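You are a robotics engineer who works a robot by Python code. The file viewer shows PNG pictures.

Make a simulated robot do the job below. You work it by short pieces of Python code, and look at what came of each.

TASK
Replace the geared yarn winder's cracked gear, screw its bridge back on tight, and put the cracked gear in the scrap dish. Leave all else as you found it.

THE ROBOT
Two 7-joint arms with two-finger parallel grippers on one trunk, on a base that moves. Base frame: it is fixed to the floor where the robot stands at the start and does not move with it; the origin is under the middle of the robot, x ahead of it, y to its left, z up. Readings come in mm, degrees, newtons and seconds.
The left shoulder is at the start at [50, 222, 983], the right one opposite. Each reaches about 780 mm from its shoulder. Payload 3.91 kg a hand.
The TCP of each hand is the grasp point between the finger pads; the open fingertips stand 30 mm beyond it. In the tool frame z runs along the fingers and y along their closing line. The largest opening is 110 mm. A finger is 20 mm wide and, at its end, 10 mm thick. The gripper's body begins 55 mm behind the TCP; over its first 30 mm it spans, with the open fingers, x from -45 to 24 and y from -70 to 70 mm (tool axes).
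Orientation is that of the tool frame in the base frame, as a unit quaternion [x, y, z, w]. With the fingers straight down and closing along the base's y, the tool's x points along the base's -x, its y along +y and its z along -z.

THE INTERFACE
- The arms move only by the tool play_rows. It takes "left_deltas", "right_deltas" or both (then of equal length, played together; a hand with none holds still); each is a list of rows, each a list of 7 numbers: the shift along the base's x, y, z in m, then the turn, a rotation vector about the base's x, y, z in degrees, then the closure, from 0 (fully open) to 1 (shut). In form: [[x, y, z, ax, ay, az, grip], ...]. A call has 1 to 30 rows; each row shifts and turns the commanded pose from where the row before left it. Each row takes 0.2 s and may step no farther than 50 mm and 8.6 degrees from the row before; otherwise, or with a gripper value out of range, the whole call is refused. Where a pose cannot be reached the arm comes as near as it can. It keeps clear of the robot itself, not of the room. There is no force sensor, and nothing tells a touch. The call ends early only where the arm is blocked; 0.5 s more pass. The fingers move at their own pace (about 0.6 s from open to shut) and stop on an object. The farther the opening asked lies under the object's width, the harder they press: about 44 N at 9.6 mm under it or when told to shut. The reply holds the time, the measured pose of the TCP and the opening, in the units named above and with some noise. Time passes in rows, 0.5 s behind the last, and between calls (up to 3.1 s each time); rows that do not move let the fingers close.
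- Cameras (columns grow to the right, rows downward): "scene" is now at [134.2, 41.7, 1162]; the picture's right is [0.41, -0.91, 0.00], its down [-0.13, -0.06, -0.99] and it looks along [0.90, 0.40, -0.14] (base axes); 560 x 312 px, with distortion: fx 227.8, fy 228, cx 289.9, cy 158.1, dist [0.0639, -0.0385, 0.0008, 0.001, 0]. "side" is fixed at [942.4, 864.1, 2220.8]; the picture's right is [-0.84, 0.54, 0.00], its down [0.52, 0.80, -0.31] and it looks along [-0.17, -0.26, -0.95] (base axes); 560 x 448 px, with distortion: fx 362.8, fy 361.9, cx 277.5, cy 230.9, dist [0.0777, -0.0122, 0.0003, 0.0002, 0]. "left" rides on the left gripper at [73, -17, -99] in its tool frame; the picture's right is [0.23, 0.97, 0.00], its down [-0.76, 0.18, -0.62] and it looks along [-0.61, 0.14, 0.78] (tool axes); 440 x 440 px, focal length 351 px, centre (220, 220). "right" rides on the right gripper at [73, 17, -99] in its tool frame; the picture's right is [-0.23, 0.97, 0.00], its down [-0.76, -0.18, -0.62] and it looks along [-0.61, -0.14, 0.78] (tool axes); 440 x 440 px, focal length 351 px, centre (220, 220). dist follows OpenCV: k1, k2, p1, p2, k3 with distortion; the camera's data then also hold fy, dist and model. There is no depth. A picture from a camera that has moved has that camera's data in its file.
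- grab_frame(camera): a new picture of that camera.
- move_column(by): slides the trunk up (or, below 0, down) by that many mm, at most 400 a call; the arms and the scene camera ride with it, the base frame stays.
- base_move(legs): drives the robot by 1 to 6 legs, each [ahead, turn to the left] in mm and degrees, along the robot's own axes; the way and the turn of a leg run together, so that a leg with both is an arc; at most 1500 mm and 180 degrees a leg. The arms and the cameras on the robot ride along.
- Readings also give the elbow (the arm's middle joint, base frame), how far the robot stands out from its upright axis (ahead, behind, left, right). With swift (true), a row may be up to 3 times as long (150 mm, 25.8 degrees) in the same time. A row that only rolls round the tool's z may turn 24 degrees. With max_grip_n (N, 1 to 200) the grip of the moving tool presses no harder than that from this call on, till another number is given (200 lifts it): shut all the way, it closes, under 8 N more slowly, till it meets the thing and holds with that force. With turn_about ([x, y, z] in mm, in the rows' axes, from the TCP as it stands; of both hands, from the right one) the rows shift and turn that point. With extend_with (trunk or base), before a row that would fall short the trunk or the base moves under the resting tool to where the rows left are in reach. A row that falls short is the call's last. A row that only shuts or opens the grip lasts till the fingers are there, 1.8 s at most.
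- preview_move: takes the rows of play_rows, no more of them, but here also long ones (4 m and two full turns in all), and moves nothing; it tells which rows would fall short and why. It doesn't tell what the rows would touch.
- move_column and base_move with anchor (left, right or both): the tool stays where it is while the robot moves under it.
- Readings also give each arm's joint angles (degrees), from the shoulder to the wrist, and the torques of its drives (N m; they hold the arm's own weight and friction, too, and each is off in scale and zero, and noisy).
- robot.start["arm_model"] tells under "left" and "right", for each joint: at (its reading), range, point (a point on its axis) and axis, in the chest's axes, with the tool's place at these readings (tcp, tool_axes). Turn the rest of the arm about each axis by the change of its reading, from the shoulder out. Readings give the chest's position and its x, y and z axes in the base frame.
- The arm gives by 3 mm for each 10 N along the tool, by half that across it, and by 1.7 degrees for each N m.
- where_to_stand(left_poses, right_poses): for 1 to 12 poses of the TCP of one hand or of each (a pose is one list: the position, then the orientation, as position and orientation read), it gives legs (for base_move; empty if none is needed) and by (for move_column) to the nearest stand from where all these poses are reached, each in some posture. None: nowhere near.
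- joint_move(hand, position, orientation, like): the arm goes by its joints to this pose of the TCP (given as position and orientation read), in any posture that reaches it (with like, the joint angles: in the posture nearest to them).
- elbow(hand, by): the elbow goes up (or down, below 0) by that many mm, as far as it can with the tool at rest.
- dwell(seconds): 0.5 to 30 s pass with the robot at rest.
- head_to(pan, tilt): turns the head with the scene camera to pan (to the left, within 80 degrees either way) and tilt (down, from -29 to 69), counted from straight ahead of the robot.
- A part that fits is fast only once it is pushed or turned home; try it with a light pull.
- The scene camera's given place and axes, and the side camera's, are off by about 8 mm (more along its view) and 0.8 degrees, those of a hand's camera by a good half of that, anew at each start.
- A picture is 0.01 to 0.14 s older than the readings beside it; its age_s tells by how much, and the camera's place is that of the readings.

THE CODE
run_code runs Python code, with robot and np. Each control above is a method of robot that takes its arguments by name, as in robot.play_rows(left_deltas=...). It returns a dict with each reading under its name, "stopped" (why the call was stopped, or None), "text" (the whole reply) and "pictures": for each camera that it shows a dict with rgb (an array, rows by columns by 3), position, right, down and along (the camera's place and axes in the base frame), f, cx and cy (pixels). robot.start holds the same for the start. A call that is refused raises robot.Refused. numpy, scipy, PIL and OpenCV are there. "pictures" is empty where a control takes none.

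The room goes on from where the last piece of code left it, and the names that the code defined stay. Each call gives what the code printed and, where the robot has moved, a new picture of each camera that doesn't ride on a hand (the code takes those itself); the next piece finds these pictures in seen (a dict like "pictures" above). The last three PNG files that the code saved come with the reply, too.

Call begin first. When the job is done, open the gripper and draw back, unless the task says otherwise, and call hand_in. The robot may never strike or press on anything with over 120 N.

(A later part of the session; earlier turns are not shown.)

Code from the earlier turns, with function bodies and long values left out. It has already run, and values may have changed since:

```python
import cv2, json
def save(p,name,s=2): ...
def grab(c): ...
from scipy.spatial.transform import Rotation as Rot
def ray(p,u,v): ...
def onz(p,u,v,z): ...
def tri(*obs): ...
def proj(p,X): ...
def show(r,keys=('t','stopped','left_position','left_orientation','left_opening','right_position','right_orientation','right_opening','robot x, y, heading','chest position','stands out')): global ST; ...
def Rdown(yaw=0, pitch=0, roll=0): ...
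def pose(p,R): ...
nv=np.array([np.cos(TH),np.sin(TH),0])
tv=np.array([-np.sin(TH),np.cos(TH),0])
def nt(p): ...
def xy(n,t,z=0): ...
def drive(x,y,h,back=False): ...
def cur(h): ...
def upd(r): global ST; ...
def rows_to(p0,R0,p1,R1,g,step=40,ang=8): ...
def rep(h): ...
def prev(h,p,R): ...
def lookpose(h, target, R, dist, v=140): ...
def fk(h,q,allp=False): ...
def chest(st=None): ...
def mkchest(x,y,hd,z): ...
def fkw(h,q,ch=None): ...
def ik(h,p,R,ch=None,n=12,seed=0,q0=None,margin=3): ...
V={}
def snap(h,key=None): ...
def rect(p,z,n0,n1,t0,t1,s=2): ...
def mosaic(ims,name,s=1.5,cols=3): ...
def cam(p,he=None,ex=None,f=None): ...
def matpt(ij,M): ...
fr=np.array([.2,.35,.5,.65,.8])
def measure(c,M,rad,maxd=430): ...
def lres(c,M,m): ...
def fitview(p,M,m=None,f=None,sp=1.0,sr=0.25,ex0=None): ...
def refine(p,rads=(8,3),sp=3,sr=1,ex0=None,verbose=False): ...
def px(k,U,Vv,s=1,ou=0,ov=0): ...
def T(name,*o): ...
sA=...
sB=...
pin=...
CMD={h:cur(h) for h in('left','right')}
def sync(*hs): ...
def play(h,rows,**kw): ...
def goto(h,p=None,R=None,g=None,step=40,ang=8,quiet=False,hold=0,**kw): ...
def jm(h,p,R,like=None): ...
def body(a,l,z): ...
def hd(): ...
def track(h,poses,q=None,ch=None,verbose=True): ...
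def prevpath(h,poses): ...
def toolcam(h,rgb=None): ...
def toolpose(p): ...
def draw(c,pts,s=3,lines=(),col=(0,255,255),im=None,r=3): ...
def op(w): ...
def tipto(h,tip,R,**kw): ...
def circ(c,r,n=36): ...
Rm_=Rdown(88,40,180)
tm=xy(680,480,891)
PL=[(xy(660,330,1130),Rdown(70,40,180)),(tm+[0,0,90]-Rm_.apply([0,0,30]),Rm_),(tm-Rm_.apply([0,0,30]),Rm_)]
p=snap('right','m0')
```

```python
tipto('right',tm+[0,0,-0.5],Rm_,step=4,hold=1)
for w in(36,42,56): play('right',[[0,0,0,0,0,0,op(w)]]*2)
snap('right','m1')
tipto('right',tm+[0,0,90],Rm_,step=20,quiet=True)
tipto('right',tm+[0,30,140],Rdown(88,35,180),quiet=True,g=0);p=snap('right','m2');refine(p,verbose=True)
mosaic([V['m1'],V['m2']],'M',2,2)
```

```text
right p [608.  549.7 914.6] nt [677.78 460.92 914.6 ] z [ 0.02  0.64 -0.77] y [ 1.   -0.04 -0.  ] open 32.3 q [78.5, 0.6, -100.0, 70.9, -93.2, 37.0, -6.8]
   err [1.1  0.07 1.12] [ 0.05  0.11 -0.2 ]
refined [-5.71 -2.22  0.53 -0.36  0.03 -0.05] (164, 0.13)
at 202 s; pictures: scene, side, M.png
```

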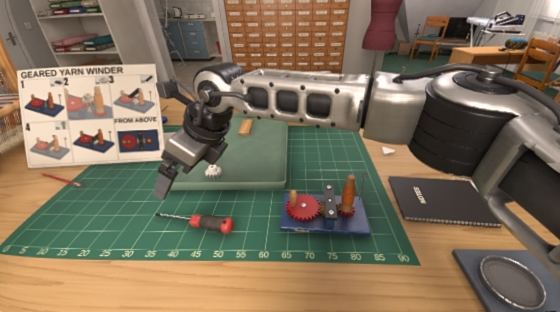

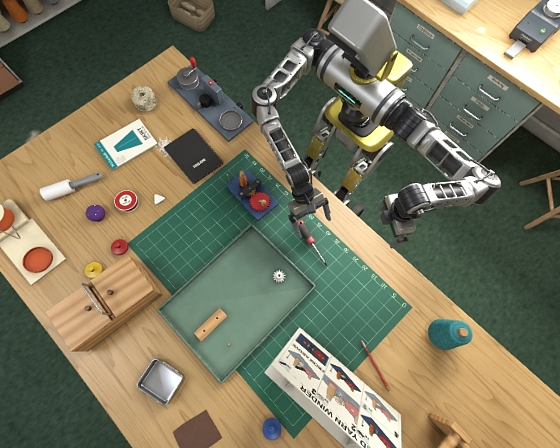

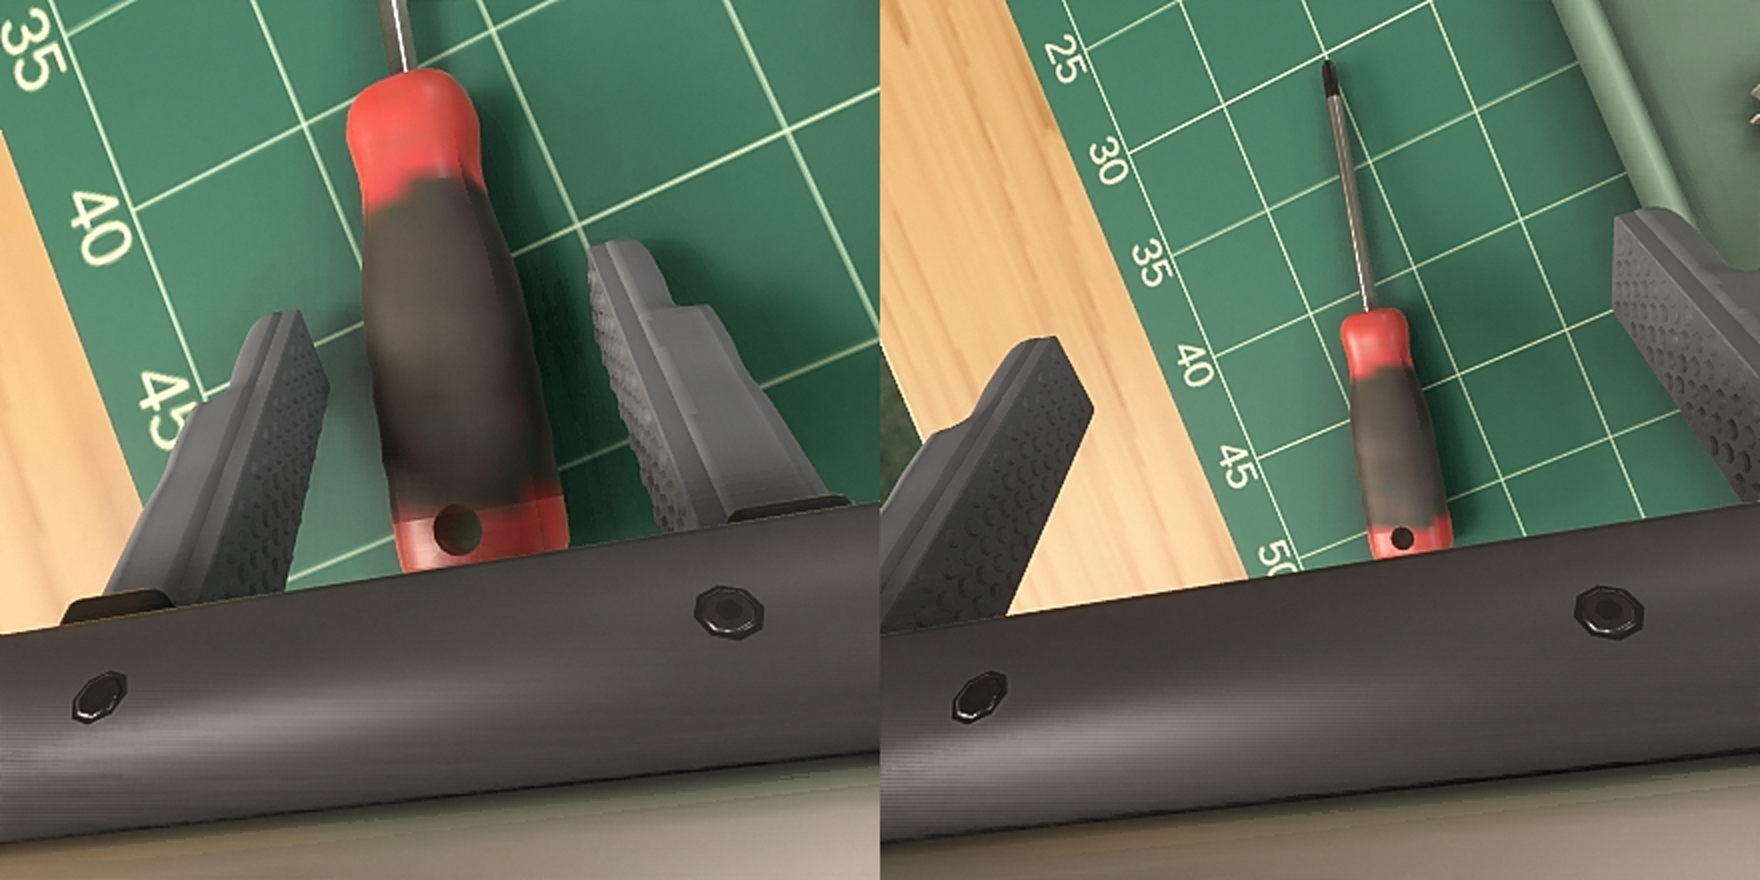

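```python
goto('right',xy(690,300,1100),Rdown(8,0,180),quiet=True)
goto('right',xy(689,207,1100),Rdown(8,0,90),hold=2)
def camtool(p):
    q=dict(p);q.pop('ex',None);return toolpose(q)
log=[]
def rec(tag):
    p=snap('right');refine(p,sp=4,sr=.5);a,Ra=toolpose(p);b,Rb=camtool(p);c,Rc=CMD['right']
    tipv=a+Ra.apply([0,0,165])-(c+Rc.apply([0,0,165]))
    print(tag,'read',p['tp']-c,'camplace',b-c,'grid',a-c,'gridrot',(Ra*Rc.inv()).as_rotvec(degrees=True),'gridtip',tipv,p['nres'])
rec('start')
for d in[(.5,0,0)]*3+[(-.5,0,0)]*3+[(0,.5,0)]*3+[(0,-.5,0)]*3+[(0,0,-.5)]*3+[(0,0,.5)]*2:
    play('right',[[d[0]/1000,d[1]/1000,d[2]/1000,0,0,0,0]]);rec(str(d))
```

```text
right p [ 653.4  301.3 1100.4] nt [ 688.61  208.63 1100.4 ] z [-0.  0. -1.] y [ 0.99  0.14 -0.  ] open 109.4 q [107.3, 23.9, -94.8, 86.3, -74.3, 93.2, -24.6]
   err [-0.61  1.57  0.4 ] [0.08 0.09 0.19]
start read [-0.61  1.57  0.4 ] camplace [ 1.3  -0.12  1.17] grid [-0.65 -0.44 -0.12] gridrot [ 0.14 -0.04  0.39] gridtip [-0.55 -0.04 -0.12] (80, 0.1)
(0.5, 0, 0) read [ 0.69  2.47 -0.6 ] camplace [0.04 2.91 0.95] grid [-0.56 -0.14 -0.21] gridrot [ 0.07 -0.12  0.23] gridtip [-0.21  0.07 -0.21] (80, 0.1)
(0.5, 0, 0) read [ 0.09  2.47 -0.7 ] camplace [-0.48  2.9   0.87] grid [-0.91 -0.2  -0.3 ] gridrot [ 0.08 -0.09  0.22] gridtip [-0.67  0.02 -0.29] (80, 0.09)
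(0.5, 0, 0) read [-0.41  2.57 -0.7 ] camplace [-0.99  2.9   0.77] grid [-1.32 -0.18 -0.29] gridrot [ 0.09 -0.05  0.21] gridtip [-1.17  0.07 -0.29] (80, 0.1)
(-0.5, 0, 0) read [ 0.09  2.57 -0.7 ] camplace [-0.58  2.91  0.76] grid [-0.85 -0.17 -0.28] gridrot [ 0.09 -0.06  0.21] gridtip [-0.68  0.09 -0.28] (80, 0.1)
(-0.5, 0, 0) read [-0.51  0.17 -0.5 ] camplace [ 0.62 -1.01  1.28] grid [-1.11 -1.26 -0.52] gridrot [ 0.06 -0.05  0.21] gridtip [-0.96 -1.1  -0.52] (79, 0.1)
(-0.5, 0, 0) read [-0.01  0.17 -0.4 ] camplace [ 1.23 -0.91  1.38] grid [-0.56 -1.29 -0.21] gridrot [ 0.09 -0.05  0.2 ] gridtip [-0.4  -1.01 -0.21] (80, 0.1)
(0, 0.5, 0) read [ 0.29  0.37 -0.7 ] camplace [ 0.34 -0.71  0.69] grid [-0.66 -1.02 -0.12] gridrot [ 0.11 -0.04  0.2 ] gridtip [-0.55 -0.71 -0.12] (80, 0.09)
(0, 0.5, 0) read [-0.51  0.67  0.7 ] camplace [-0.31  1.37  2.98] grid [-1.07 -0.4   0.65] gridrot [ 0.07 -0.07  0.22] gridtip [-0.88 -0.2   0.65] (80, 0.1)
(0, 0.5, 0) read [-0.51  0.17  0.8 ] camplace [-0.22  0.78  3.17] grid [-1.13 -0.92  0.68] gridrot [ 0.06 -0.09  0.21] gridtip [-0.87 -0.74  0.68] (80, 0.09)
(0, -0.5, 0) read [-0.91  0.67  0.4 ] camplace [-0.86  0.85  0.13] grid [-0.92 -0.38  0.  ] gridrot [ 0.11 -0.04  0.21] gridtip [-0.79 -0.07  0.  ] (80, 0.1)
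(0, -0.5, 0) read [-1.41  0.57  0.8 ] camplace [-0.43  0.48  0.98] grid [-0.71 -0.89 -0.22] gridrot [ 0.1  -0.04  0.19] gridtip [-0.58 -0.59 -0.22] (80, 0.1)
(0, -0.5, 0) read [ 1.09  0.17 -0.5 ] camplace [ 0.91  0.75 -0.08] grid [-0.61 -1.3  -0.27] gridrot [ 0.09 -0.06  0.2 ] gridtip [-0.43 -1.05 -0.27] (78, 0.08)
(0, 0, -0.5) read [1.09 0.27 0.  ] camplace [0.83 0.73 0.43] grid [-0.71 -1.25  0.17] gridrot [ 0.07 -0.07  0.21] gridtip [-0.49 -1.04  0.17] (79, 0.1)
(0, 0, -0.5) read [-0.11 -0.13 -0.4 ] camplace [-0.1  -1.24  0.09] grid [-0.77 -1.16 -0.4 ] gridrot [ 0.05 -0.09  0.23] gridtip [-0.52 -1.03 -0.4 ] (77, 0.09)
(0, 0, -0.5) read [-0.41  1.17  0.  ] camplace [0.28 1.02 1.52] grid [-0.82 -0.46  0.04] gridrot [ 0.06 -0.06  0.21] gridtip [-0.66 -0.27  0.04] (78, 0.09)
(0, 0, 0.5) read [0.59 0.77 1.2 ] camplace [ 1.56 -0.26  0.16] grid [-0.61 -1.15 -0.5 ] gridrot [ 0.06 -0.05  0.2 ] gridtip [-0.47 -0.97 -0.5 ] (78, 0.1)
(0, 0, 0.5) read [0.39 1.57 1.1 ] camplace [ 0.19  1.18 -0.09] grid [-0.77 -0.41 -0.15] gridrot [ 0.07 -0.04  0.21] gridtip [-0.66 -0.22 -0.15] (78, 0.1)
at 214 s; pictures: scene, side
```

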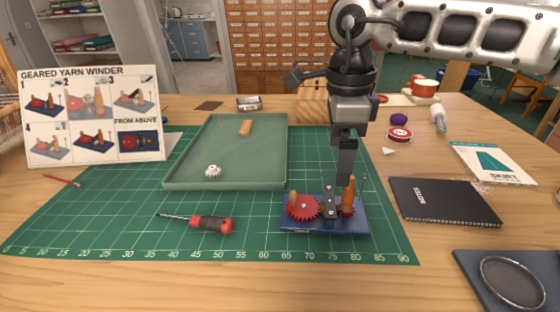

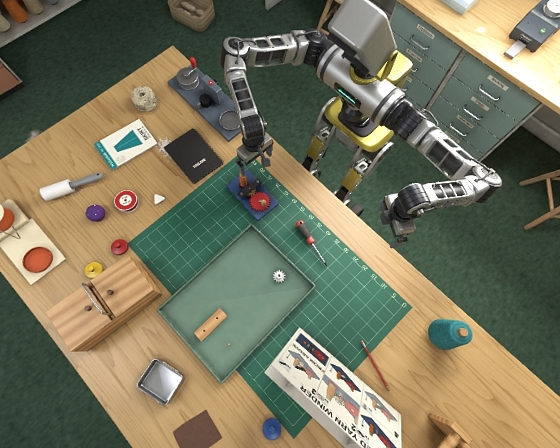

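```python
def patch(c,X,half=8,s=20,z=None):
    a=np.arange(half,-half,-1/s)-0.5/s;N,Tt=np.meshgrid(a,a,indexing='ij')
    P=np.array(X)+N[...,None]*nv+Tt[...,None]*tv
    uv=proj(c,P).astype(np.float32)
    return cv2.remap(np.ascontiguousarray(c['rgb']),uv[...,0],uv[...,1],cv2.INTER_CUBIC)
rowsA=[];
good=['a','r0','r1','r2','r3','r4','s4','s1','l3','l4','l7','l9']
for X in(sA,sB):
    ps=[patch(cam(V[k]),X,7,11) for k in good];rowsA.append(np.hstack(ps+[np.mean(ps,0).astype(np.uint8)]))
save(np.vstack(rowsA),'M',1)
save(np.hstack([np.mean([patch(cam(V[k]),X-[0,0,dz],7,25) for k in good],0).astype(np.uint8) for X in(sA,sB) for dz in(0,1)]),'M2',1)
save(np.hstack([patch(cam(V[k]),[pin[0],pin[1],908],45,7) for k in('a','s4','r2')]),'M3',1)
```

```text
at 214 s; pictures: M2.png, M3.png
```

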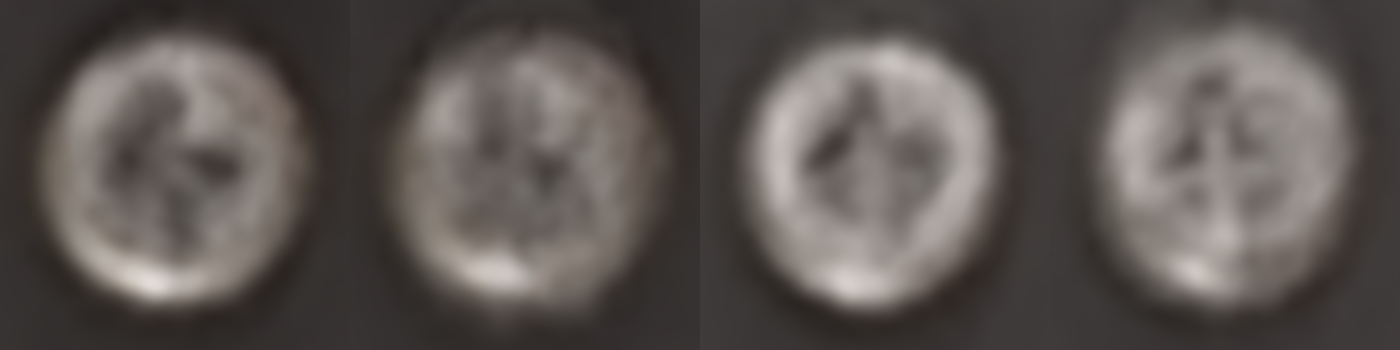

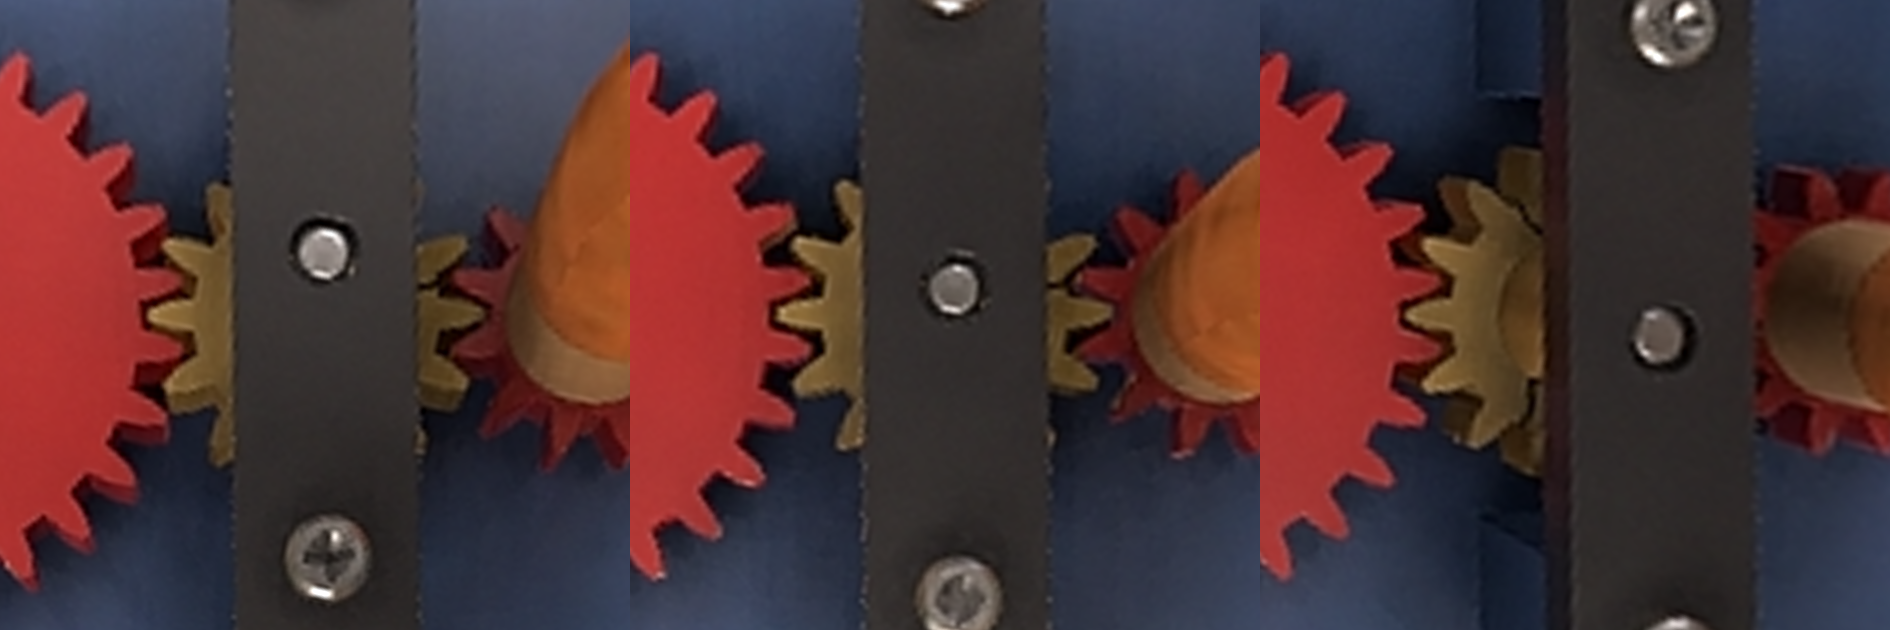

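```python
goto('right',xy(620,60,1150),Rdown(50,30,180),quiet=True)
tip=onz(*px('m2',1327,60,2,880),893);neck=onz(*px('m2',1369,310,2,880),894);print(nt(tip),nt(neck))
d=tip-neck;d[2]=0;d/=np.linalg.norm(d);yaw=np.degrees(np.arctan2(d[1],d[0]));print(yaw)
RL=Rdown(yaw-180,0,0)
goto('left',xy(640,560,1120),Rdown(8,0,70),quiet=True)
goto('left',neck+d*10+[0,0,150],RL,hold=1);p=snap('left','m3');refine(p,verbose=True)
goto('left',neck+d*90+[0,0,70],RL,hold=1);p=snap('left','m4');refine(p,verbose=True)
mosaic([V['m3'],V['m4']],'M',2,2)
```

```text
[699.85 626.02 893.  ] [683.28 529.03 894.  ]
88.20120539105827
left p [ 607.9  627.9 1043.5] nt [ 688.43  538.39 1043.5 ] z [ 0.  0. -1.] y [ 1.   -0.03  0.  ] open 110.2 q [109.8, 46.4, -109.2, 90.4, 103.3, -85.4, -62.3]
   err [ 3.5  -0.02 -0.5 ] [ 0.16 -0.16 -0.15]
refined [-3.35  0.14  0.44  0.19  0.   -0.11] (192, 0.12)
left p [605.7 710.2 963.1] nt [697.56 620.21 963.1 ] z [ 0.    0.01 -1.  ] y [ 1.   -0.03  0.  ] open 110.2 q [100.7, 52.1, -112.5, 82.3, 98.3, -76.9, -75.3]
   err [-1.21  2.32 -0.9 ] [ 0.32 -0.17  0.02]
refined [-4.36 -0.06 -0.41  0.31  0.   -0.16] (147, 0.19)
at 221 s; pictures: scene, side, M.png
```

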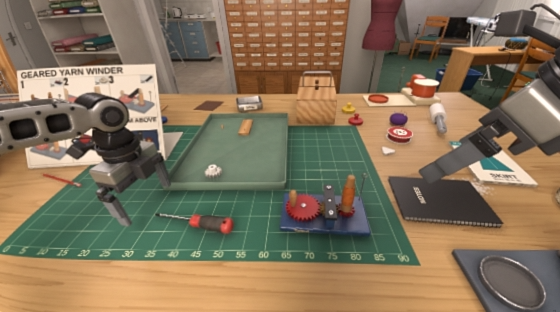

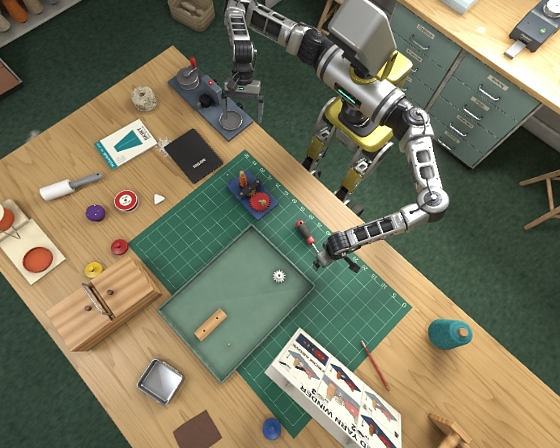

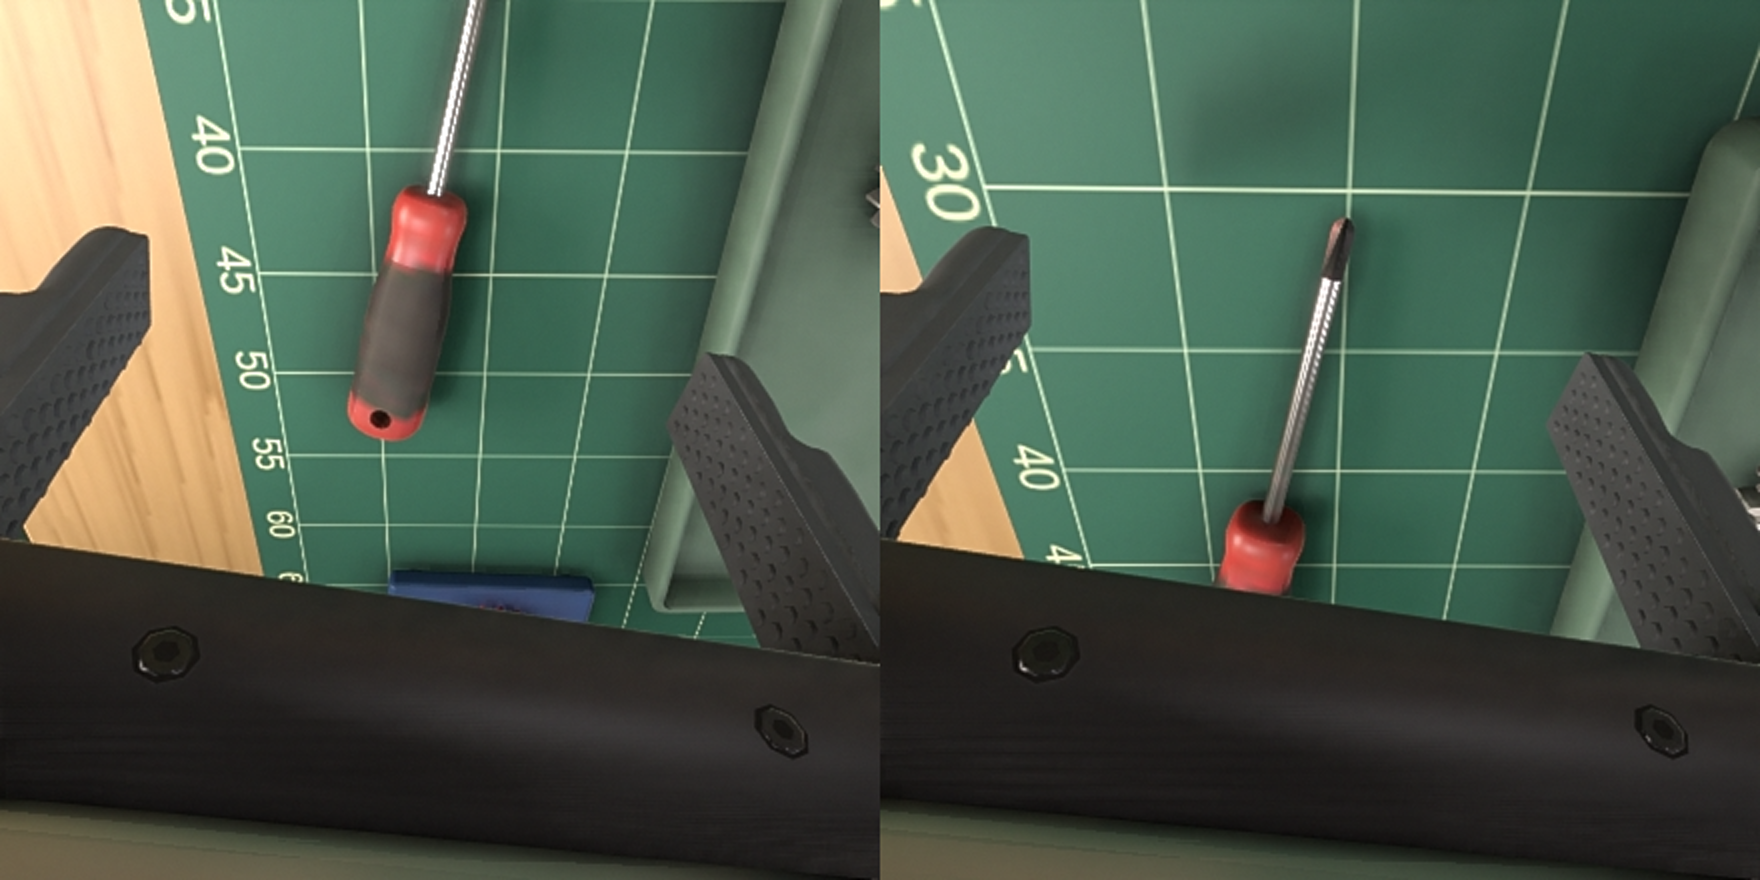

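```python
tip=T('tip',px('m2',1327,60,2,880),px('m4',1346,217,2,880))
neck=T('neck',px('m4',1270,518,2,880),px('m3',433,193,2),px('m2',1369,314,2,880))
T('hole',px('m3',380,418,2),px('m2',1402,539,2,880))
butt=onz(*px('m3',384,438,2),897);print(nt(butt),np.linalg.norm(tip-butt),np.linalg.norm(tip-neck))
for k in('m2','m3','m4'):
    print(k,toolpose(V[k])[0]-V[k]['tp'])
save(np.hstack([patch(cam(V[k]),(tip+butt)/2,115,3.5) for k in('m2','m3')]),'M',1)
```

```text
tip [606.84 720.44 883.99] nt [700.1  630.2  883.99] [0.09 0.09]
neck [604.29 616.86 890.36] nt [683.34 527.95 890.36] [0.58 0.1  0.66]
hole [600.1  528.72 909.45] nt [667.08 441.22 909.45] [0.28 0.28]
[668.72 421.05 897.  ] 211.89055979503934 103.80824879450925
m2 [-4.53  1.62  0.18]
m3 [-5.53  0.09  0.76]
m4 [-5.53  0.24  0.41]
at 221 s; pictures: M.png
```

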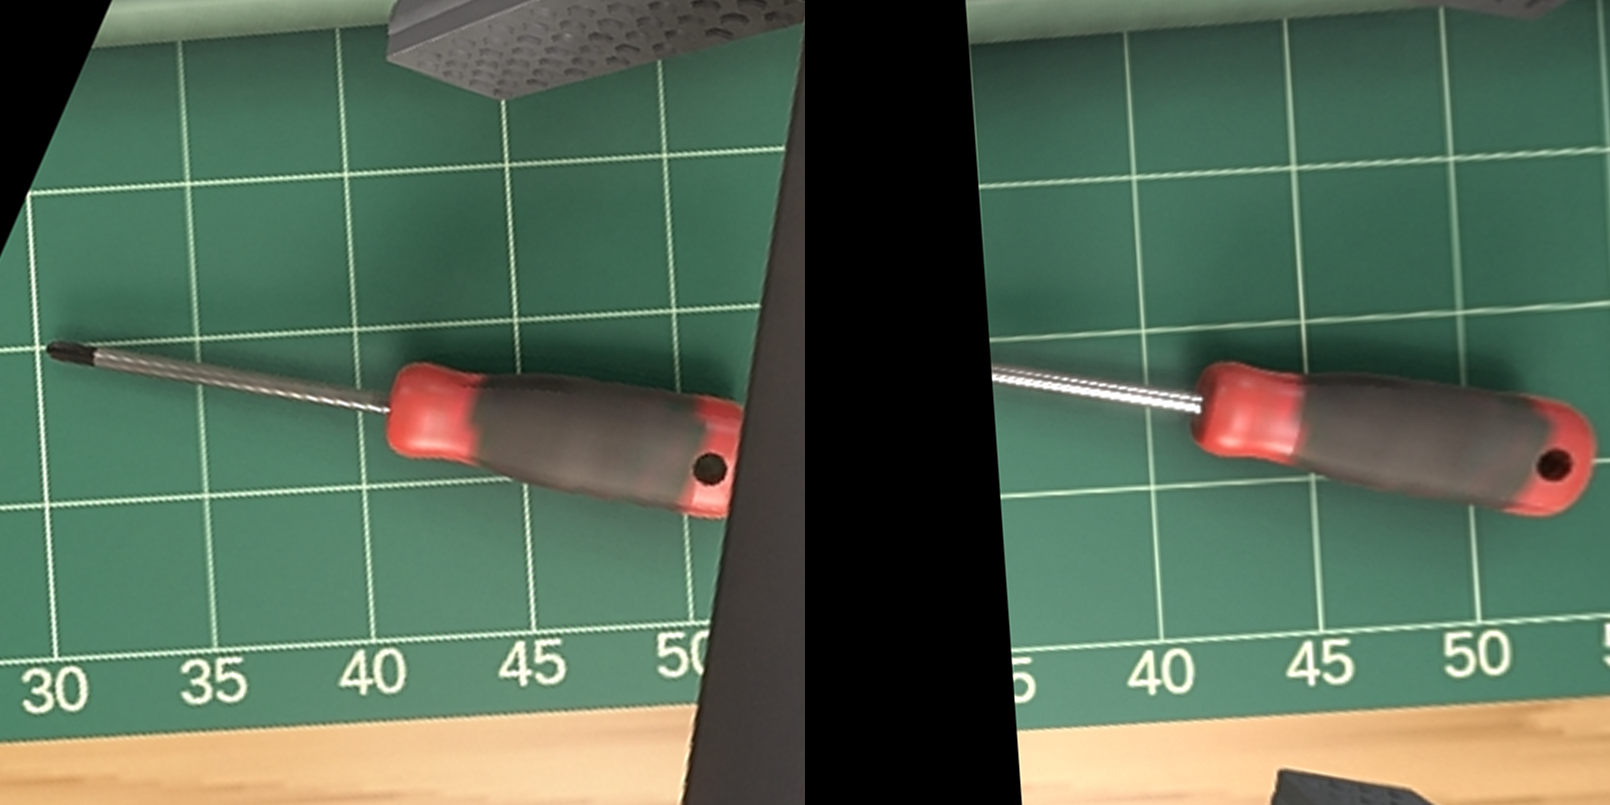

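```python
OFF={h:(np.zeros(3),Rot.identity()) for h in('left','right')}
def locate(h,key=None,verbose=True):
    p=snap(h,key)
    if refine(p,sp=4,sr=.5) is None: return p
    a,Ra=toolpose(p);c,Rc=CMD[h];OFF[h]=(a-c,Ra*Rc.inv());p['true']=(a,Ra)
    if verbose: print(h,'true nt',nt(a),'off',a-c,OFF[h][1].as_rotvec(degrees=True),p['nres'])
    return p
def gotrue(h,p,R,**kw):
    kw.setdefault('quiet',True)
    return goto(h,np.array(p)-OFF[h][0],OFF[h][1].inv()*R,**kw)
def frameR(z,x):
    z=np.array(z,float);z/=np.linalg.norm(z);x=np.array(x,float);x=x-z*(x@z);x/=np.linalg.norm(x)
    return Rot.from_matrix(np.stack([x,np.cross(z,x),z],1))
ax=(tip-neck)/np.linalg.norm(tip-neck)
zz=np.array([0,0,-1.]);zz=zz-ax*(zz@ax);RL=frameR(zz,ax)
gp=neck-ax*18;ptcp=gp-RL.apply([0,0,22])
locate('left');gotrue('left',ptcp+[0,0,60],RL,g=op(55));gotrue('left',ptcp+[0,0,25],RL,hold=1);locate('left')
gotrue('left',ptcp,RL,step=8,hold=1);locate('left','m5')
play('left',[[0,0,0,0,0,0,1.]]*3,max_grip_n=40);rep('left');p=locate('left','m6')
a,Ra=p['true'];SDL=(Ra.inv().apply(neck-a),Ra.inv().apply(ax));print(SDL)
mosaic([V['m5'],V['m6']],'M',2,2)
```

```text
left true nt [692.12 621.21 963.51] off [-6.74  2.56 -0.49] [ 0.49 -0.14  0.03] (147, 0.19)
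left true nt [683.01 507.64 937.18] off [-3.87 -0.99 -1.74] [0.41 0.08 0.17] (88, 0.19)
left true nt [679.56 511.56 915.4 ] off [-4.95 -1.13  0.23] [ 0.53 -0.14 -0.18] (76, 0.24)
left p [607.  601.  916.2] nt [683.84 511.87 916.2 ] z [ 0.   -0.07 -1.  ] y [ 1.   -0.03  0.  ] open 26.0 q [95.3, 43.7, -112.6, 90.0, 97.3, -69.0, -59.6]
left true nt [679.28 511.54 915.42] off [-5.22 -1.19  0.26] [ 0.5  -0.26 -0.13] (75, 0.11)
(array([18.32,  1.12, 24.02]), array([ 1.  , -0.01,  0.  ]))
at 225 s; pictures: scene, side, M.png
```

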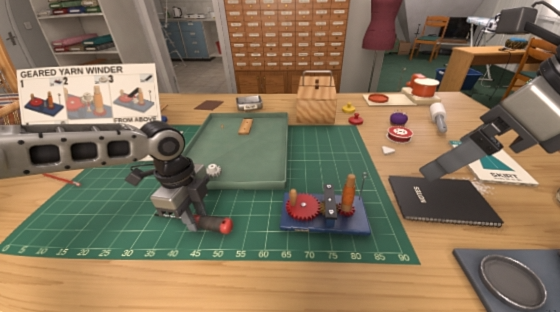

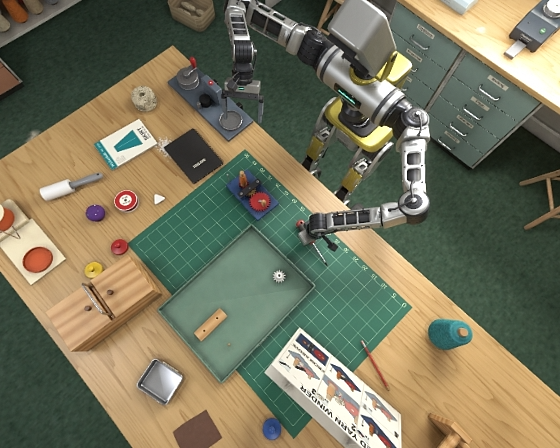

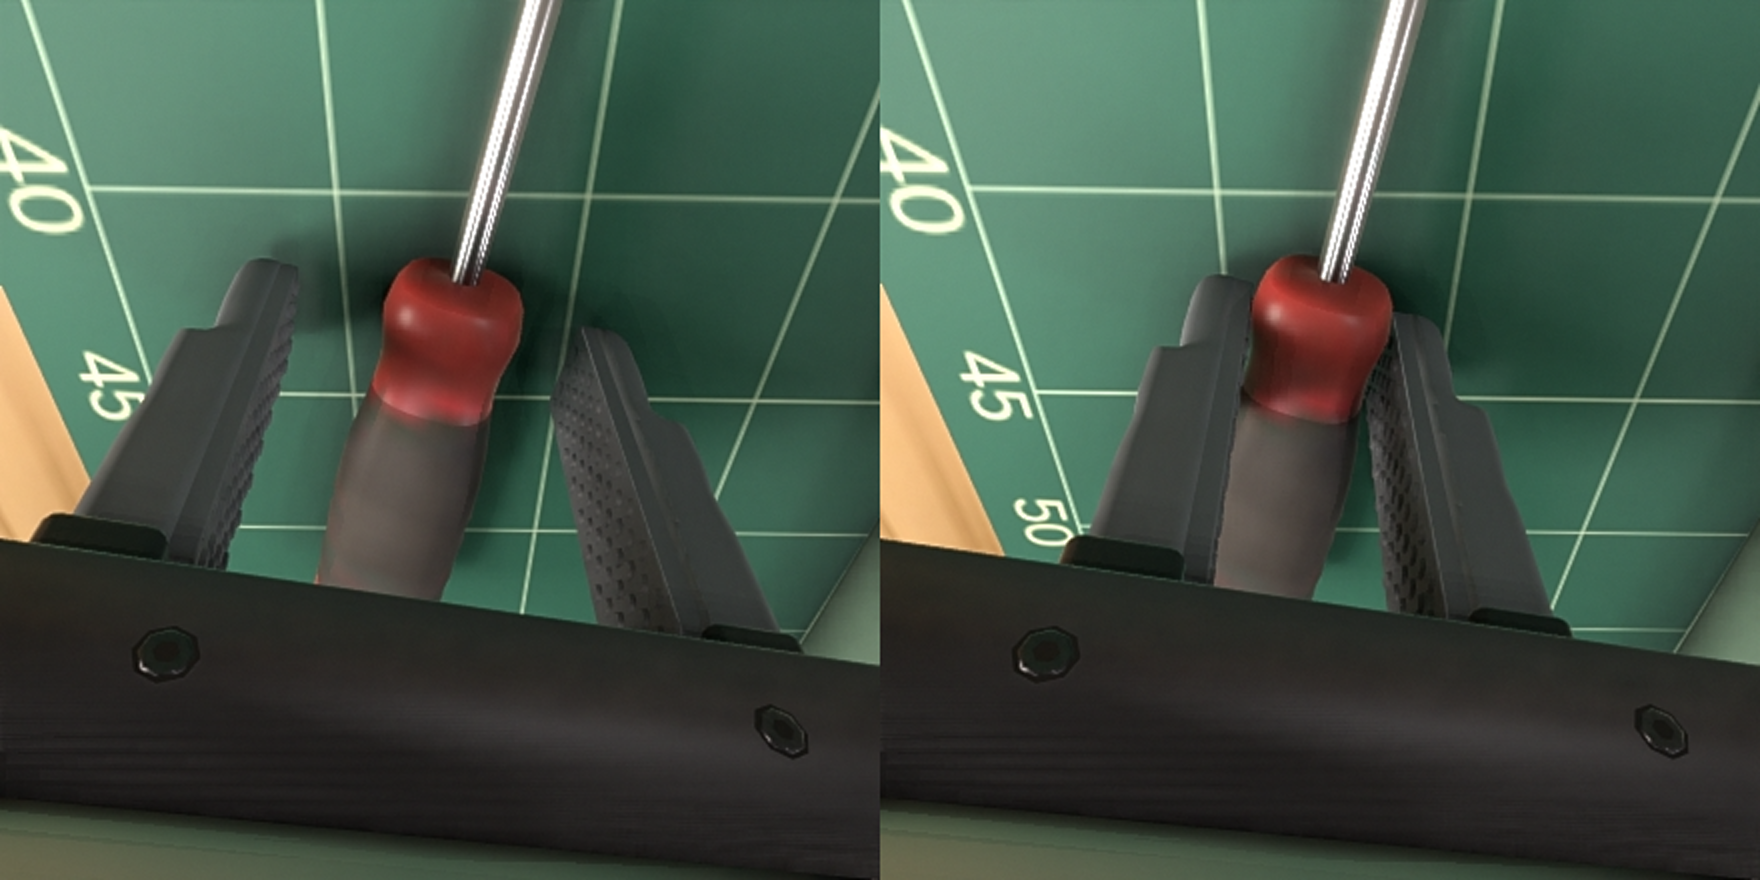

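```python
goto('left',CMD['left'][0]+[0,0,60],step=15,quiet=True)
RH=Rdown(8-90,0,0)   # left tool x along +t
HL=xy(660,450,1100)
goto('left',HL,RH,hold=1);p=locate('left','h0')
axw=RH.apply([1,0,0]);neckw=HL+RH.apply([18.3,0,24]);buttw=neckw-axw*108
RR=frameR(axw,[0,0,1])
PL=[(buttw-axw*150+[0,0,30],RR),(buttw-axw*70,RR),(buttw+axw*30,RR)]
print(nt(buttw));track('right',PL);prevpath('right',PL);save(p,'L',1.5)
```

```text
left p [ 592.1  534.6 1103. ] nt [ 659.96  448.15 1103.  ] z [ 0.  0. -1.] y [0.99 0.14 0.  ] open 26.0 q [115.8, 37.6, -105.2, 95.9, 109.9, -89.2, -38.0]
   err [ 0.21 -1.84  3.  ] [ 0.25 -0.06  0.03]
left true nt [ 657.56  448.78 1103.85] off [-2.25 -1.54  3.85] [0.34 0.21 0.11] (106, 0.14)
[ 660.16  360.3  1076.  ]
[ 660.  210. 1106.] [ 64.  56. -72. 105. -14.  40. -90.] elbow [ 460. -188. 1112.]
[ 660.  290. 1076.] [ 65.  44. -78. 102. -15.  30. -94.] elbow [ 501. -139. 1093.]
[ 660.  390. 1076.] [ 66.  27. -79.  94. -24.  21. -87.] elbow [ 539.  -62. 1078.]
6 every row is in reach
at 227 s; pictures: scene, side, L.png
```

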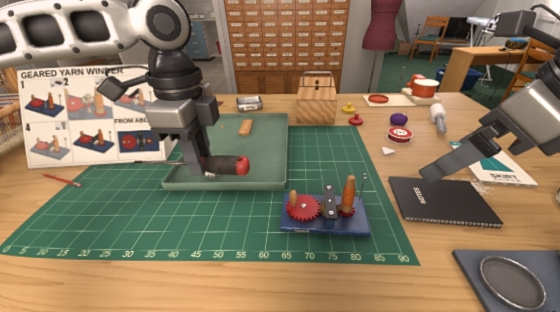

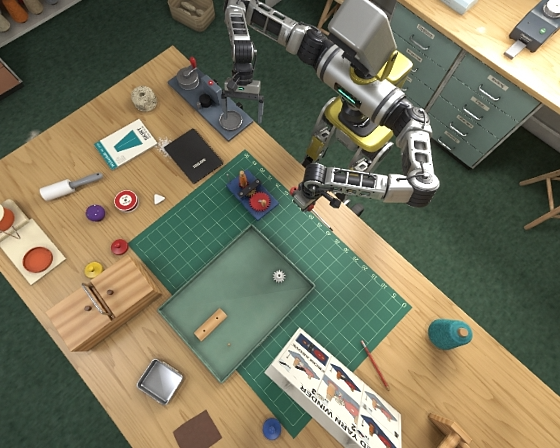

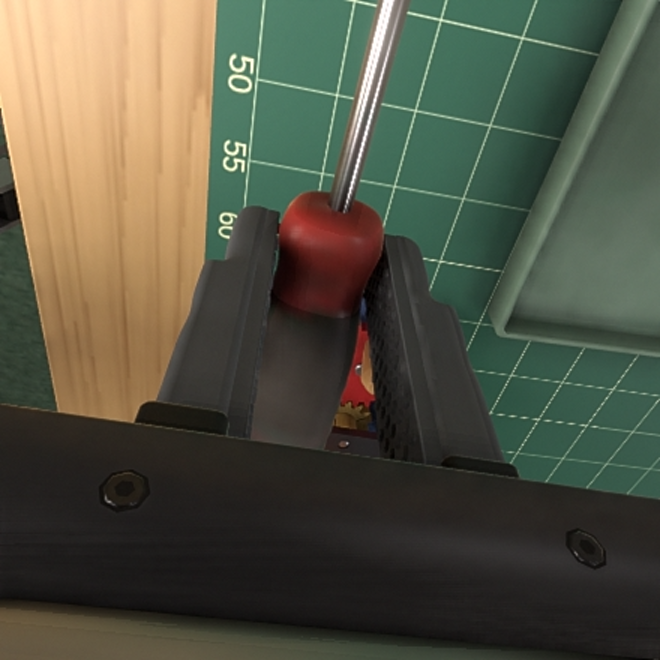

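```python
HL=xy(660,450,1150);goto('left',HL,RH,hold=1);p=locate('left','h0');a,Ra=p['true']
axw=Ra.apply([1,0,0]);neckw=a+Ra.apply([18.3,-1,24]);buttw=neckw-axw*108;RR=frameR(axw,[0,0,1]);print(nt(buttw))
goto('right',buttw-axw*150+[0,0,20],RR,g=0,quiet=True)
goto('right',buttw-axw*110+[0,0,-30],RR,hold=1);p=locate('right','h1')
goto('right',buttw-axw*50,RR,hold=1);p=locate('right','h2')
mosaic([V['h1'],V['h2']],'M',2,2)
```

```text
left p [ 588.7  537.8 1151.1] nt [ 657.03  451.78 1151.1 ] z [-0.    0.01 -1.  ] y [0.99 0.14 0.  ] open 26.0 q [119.4, 37.0, -101.7, 92.3, 113.2, -95.6, -39.5]
   err [-3.19  1.36  1.1 ] [0.32 0.02 0.03]
left true nt [ 654.44  451.75 1153.52] off [-5.75  0.97  3.52] [0.3  0.04 0.09] (101, 0.14)
[ 653.74  362.18 1129.04]
right p [ 615.5  341.  1098.2] nt [ 656.53  253.17 1098.2 ] z [-0.14  0.99  0.01] y [ 0.99  0.14 -0.  ] open 109.4 q [61.8, 49.7, -71.0, 104.7, -19.3, 35.1, -88.1]
   err [ 2.25  1.31 -0.25] [0.32 0.06 0.22]
right true nt [ 654.24  252.15 1098.75] off [ 0.13 -0.02  0.3 ] [-0.08  0.6   0.87] (39, 0.03)
right p [ 604.7  400.1 1125.6] nt [ 653.95  313.19 1125.6 ] z [-0.14  0.99  0.01] y [ 0.99  0.14 -0.  ] open 109.4 q [69.2, 41.0, -75.2, 104.3, -23.4, 26.4, -80.4]
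   err [-0.1   1.01 -3.17] [-0.02  0.03  0.11]
few grid points 2
at 233 s; pictures: scene, side, M.png
```

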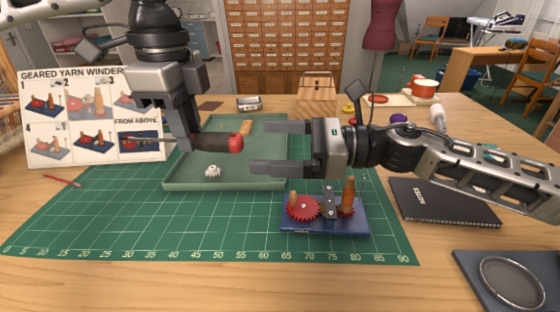

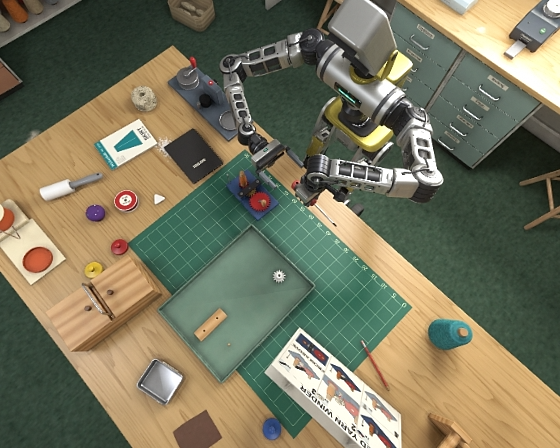

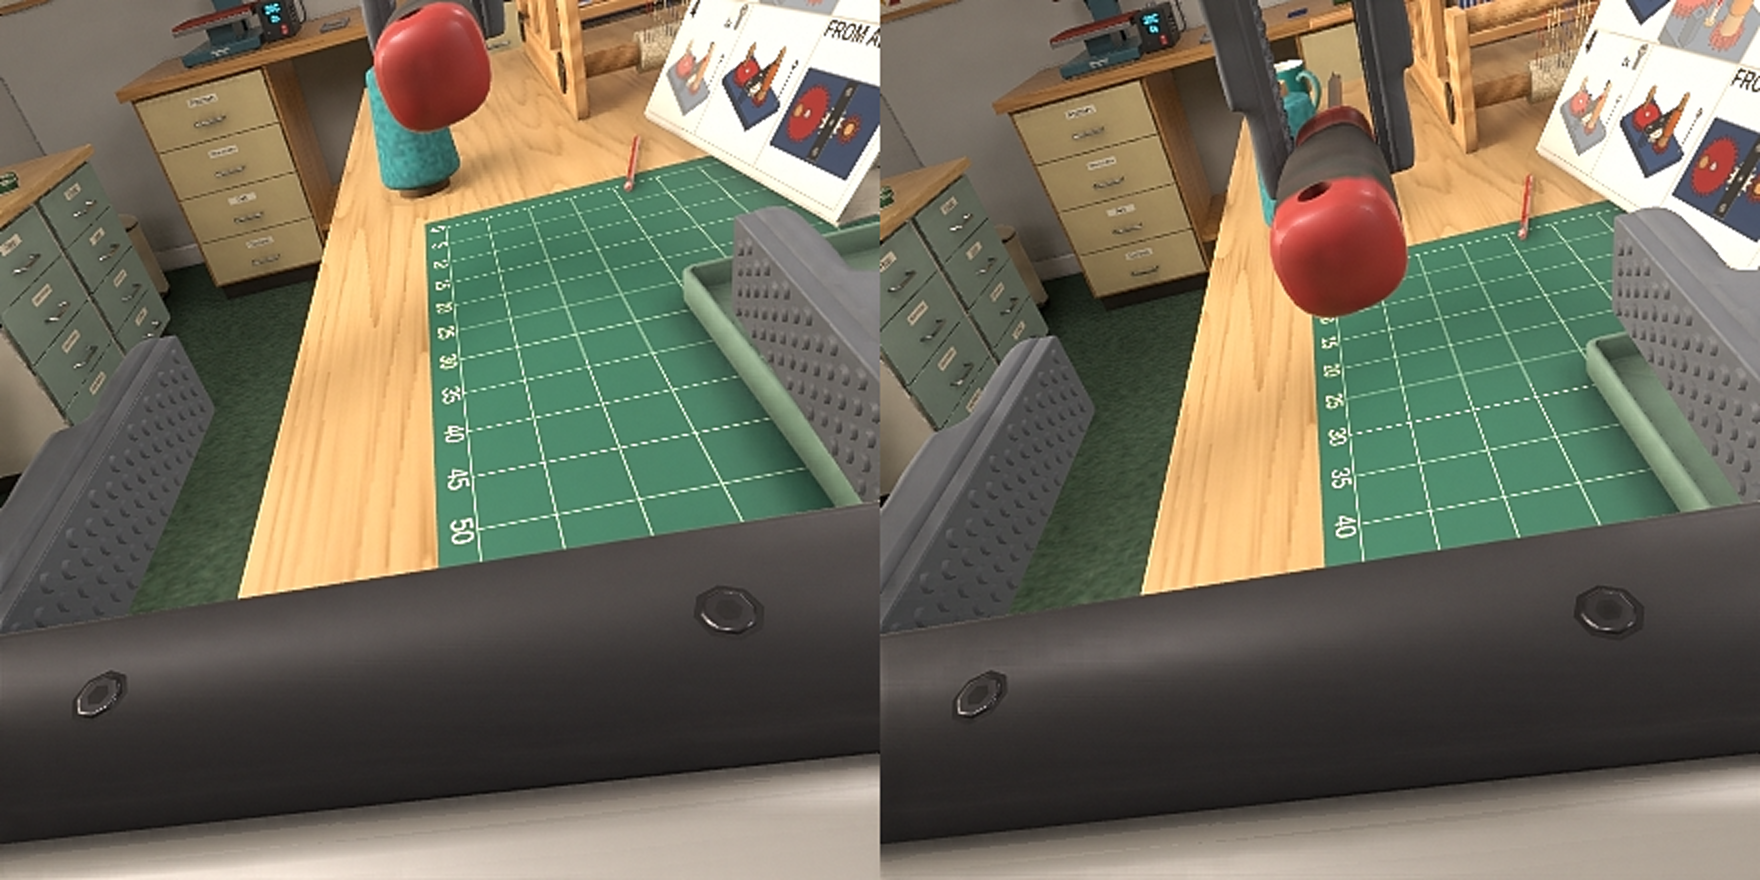

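```python
def camfrom(h,p,R,rgb=None):
    tc=toolcam(h,rgb);M=R.as_matrix()
    return dict(tc,position=p+M@tc['position'],right=M@tc['right'],down=M@tc['down'],along=M@tc['along'])
def squircle(c,ax,up,r,roll=0,e=3.2,n=48):
    up=up-ax*(up@ax);up/=np.linalg.norm(up);sd=np.cross(ax,up);a=np.linspace(0,2*np.pi,n)
    rr=r/(abs(np.cos(a))**e+abs(np.sin(a))**e)**(1/e);a=a+np.radians(roll)
    return c+rr[:,None]*(np.cos(a)[:,None]*up+np.sin(a)[:,None]*sd)
G=np.array([(i,j+f,0,.1) for i in range(0,13) for j in range(0,18) for f in fr]+[(i+f,j,.1,0) for i in range(0,12) for j in range(0,19) for f in fr])
OFF['right']=(np.zeros(3),Rot.identity())
ims=[]
def ov(key):
    c=camfrom('right',*CMD['right'],V[key]['rgb']);up=np.array([0,0,1.])
    return draw(c,[buttw,neckw,neckw+axw*104,buttw+axw*20+Rot.from_rotvec(-axw*9,degrees=True).apply(up*15.5)],2,[[buttw,neckw+axw*104],squircle(buttw+axw*12,axw,up,15.5,-9),squircle(buttw+axw*98,axw,up,13,-9)])
ims.append(ov('h2'))
goto('right',buttw+axw*5,RR,g=op(60),step=15,hold=1);snap('right','h3');ims.append(ov('h3'))
save(np.hstack(ims),'M',1)
```

```text
right p [ 597.1  454.2 1129. ] nt [ 653.86  367.82 1129.  ] z [-0.14  0.99  0.01] y [ 0.99  0.14 -0.  ] open 60.4 q [71.8, 31.8, -78.3, 100.5, -25.9, 20.6, -78.0]
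   err [ 0.05  0.66 -0.07] [0.09 0.04 0.22]
at 234 s; pictures: scene, side, M.png
```

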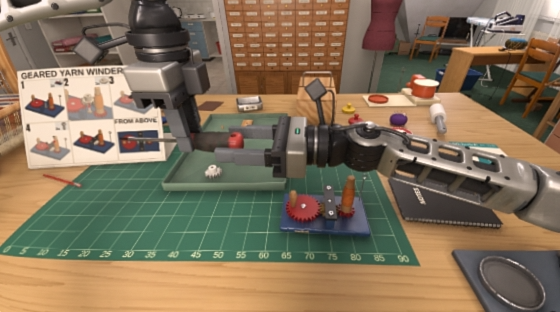

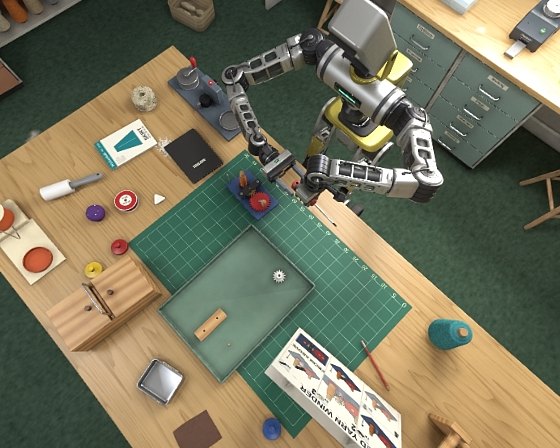

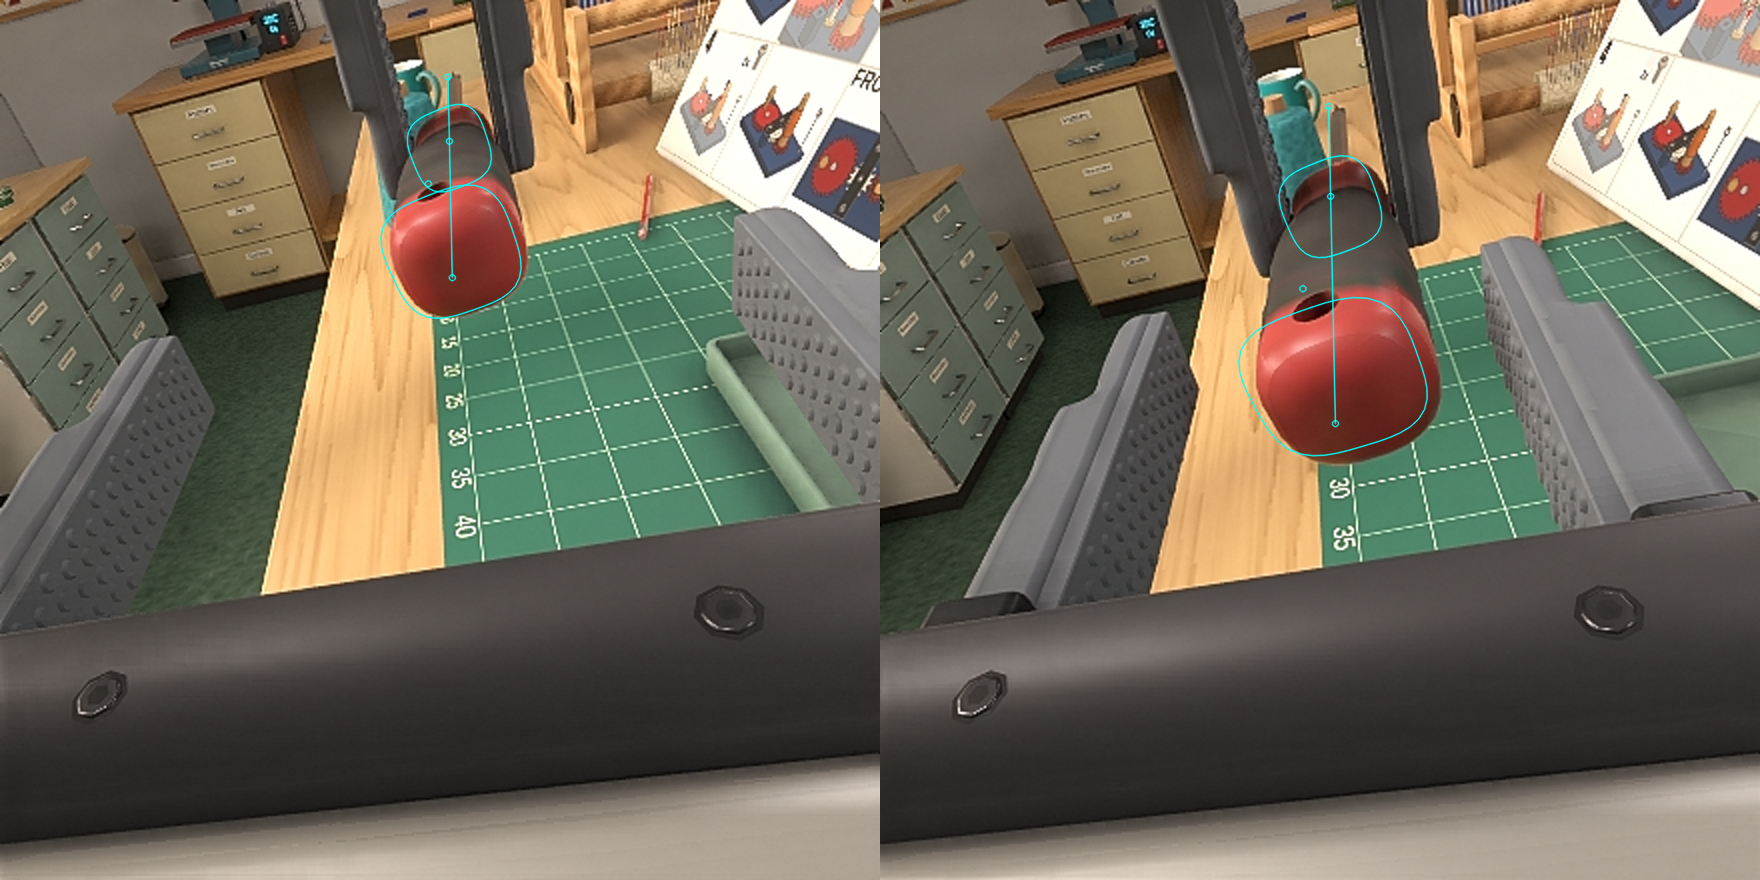

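```python
sh=RR.apply([0,2.8,0]);buttw=buttw+sh;neckw=neckw+sh
def RRr(r): return Rot.from_rotvec(axw*r,degrees=True)*RR
goto('right',buttw+axw*32,RRr(-9),g=op(44),step=10,hold=1);snap('right','h4');ims=[ov('h4')]
res=[]
for r in(-24,-18,-12,-6,0,6):
    goto('right',None,RRr(r),g=op(44),quiet=True)
    play('right',[[0,0,0,0,0,0,1.]]*3,max_grip_n=10);res.append((r,ST['right_opening'],ST['left_opening']))
    if r==-12: snap('right','h5');ims.append(ov('h5'))
    play('right',[[0,0,0,0,0,0,op(44)]]*2)
print(res);save(np.hstack(ims),'M',1)
```

```text
right p [ 597.3  481.  1127.8] nt [ 657.74  394.34 1127.8 ] z [-0.14  0.99  0.01] y [0.98 0.14 0.16] open 44.6 q [72.1, 27.1, -78.5, 97.3, -28.4, 19.3, -85.1]
   err [ 1.27  0.33 -1.41] [0.13 0.08 0.17]
[(-24, 33.6, 26.1), (-18, 33.0, 26.1), (-12, 32.1, 26.1), (-6, 32.4, 26.1), (0, 33.0, 26.1), (6, 33.9, 26.1)]
at 253 s; pictures: scene, side, M.png
```

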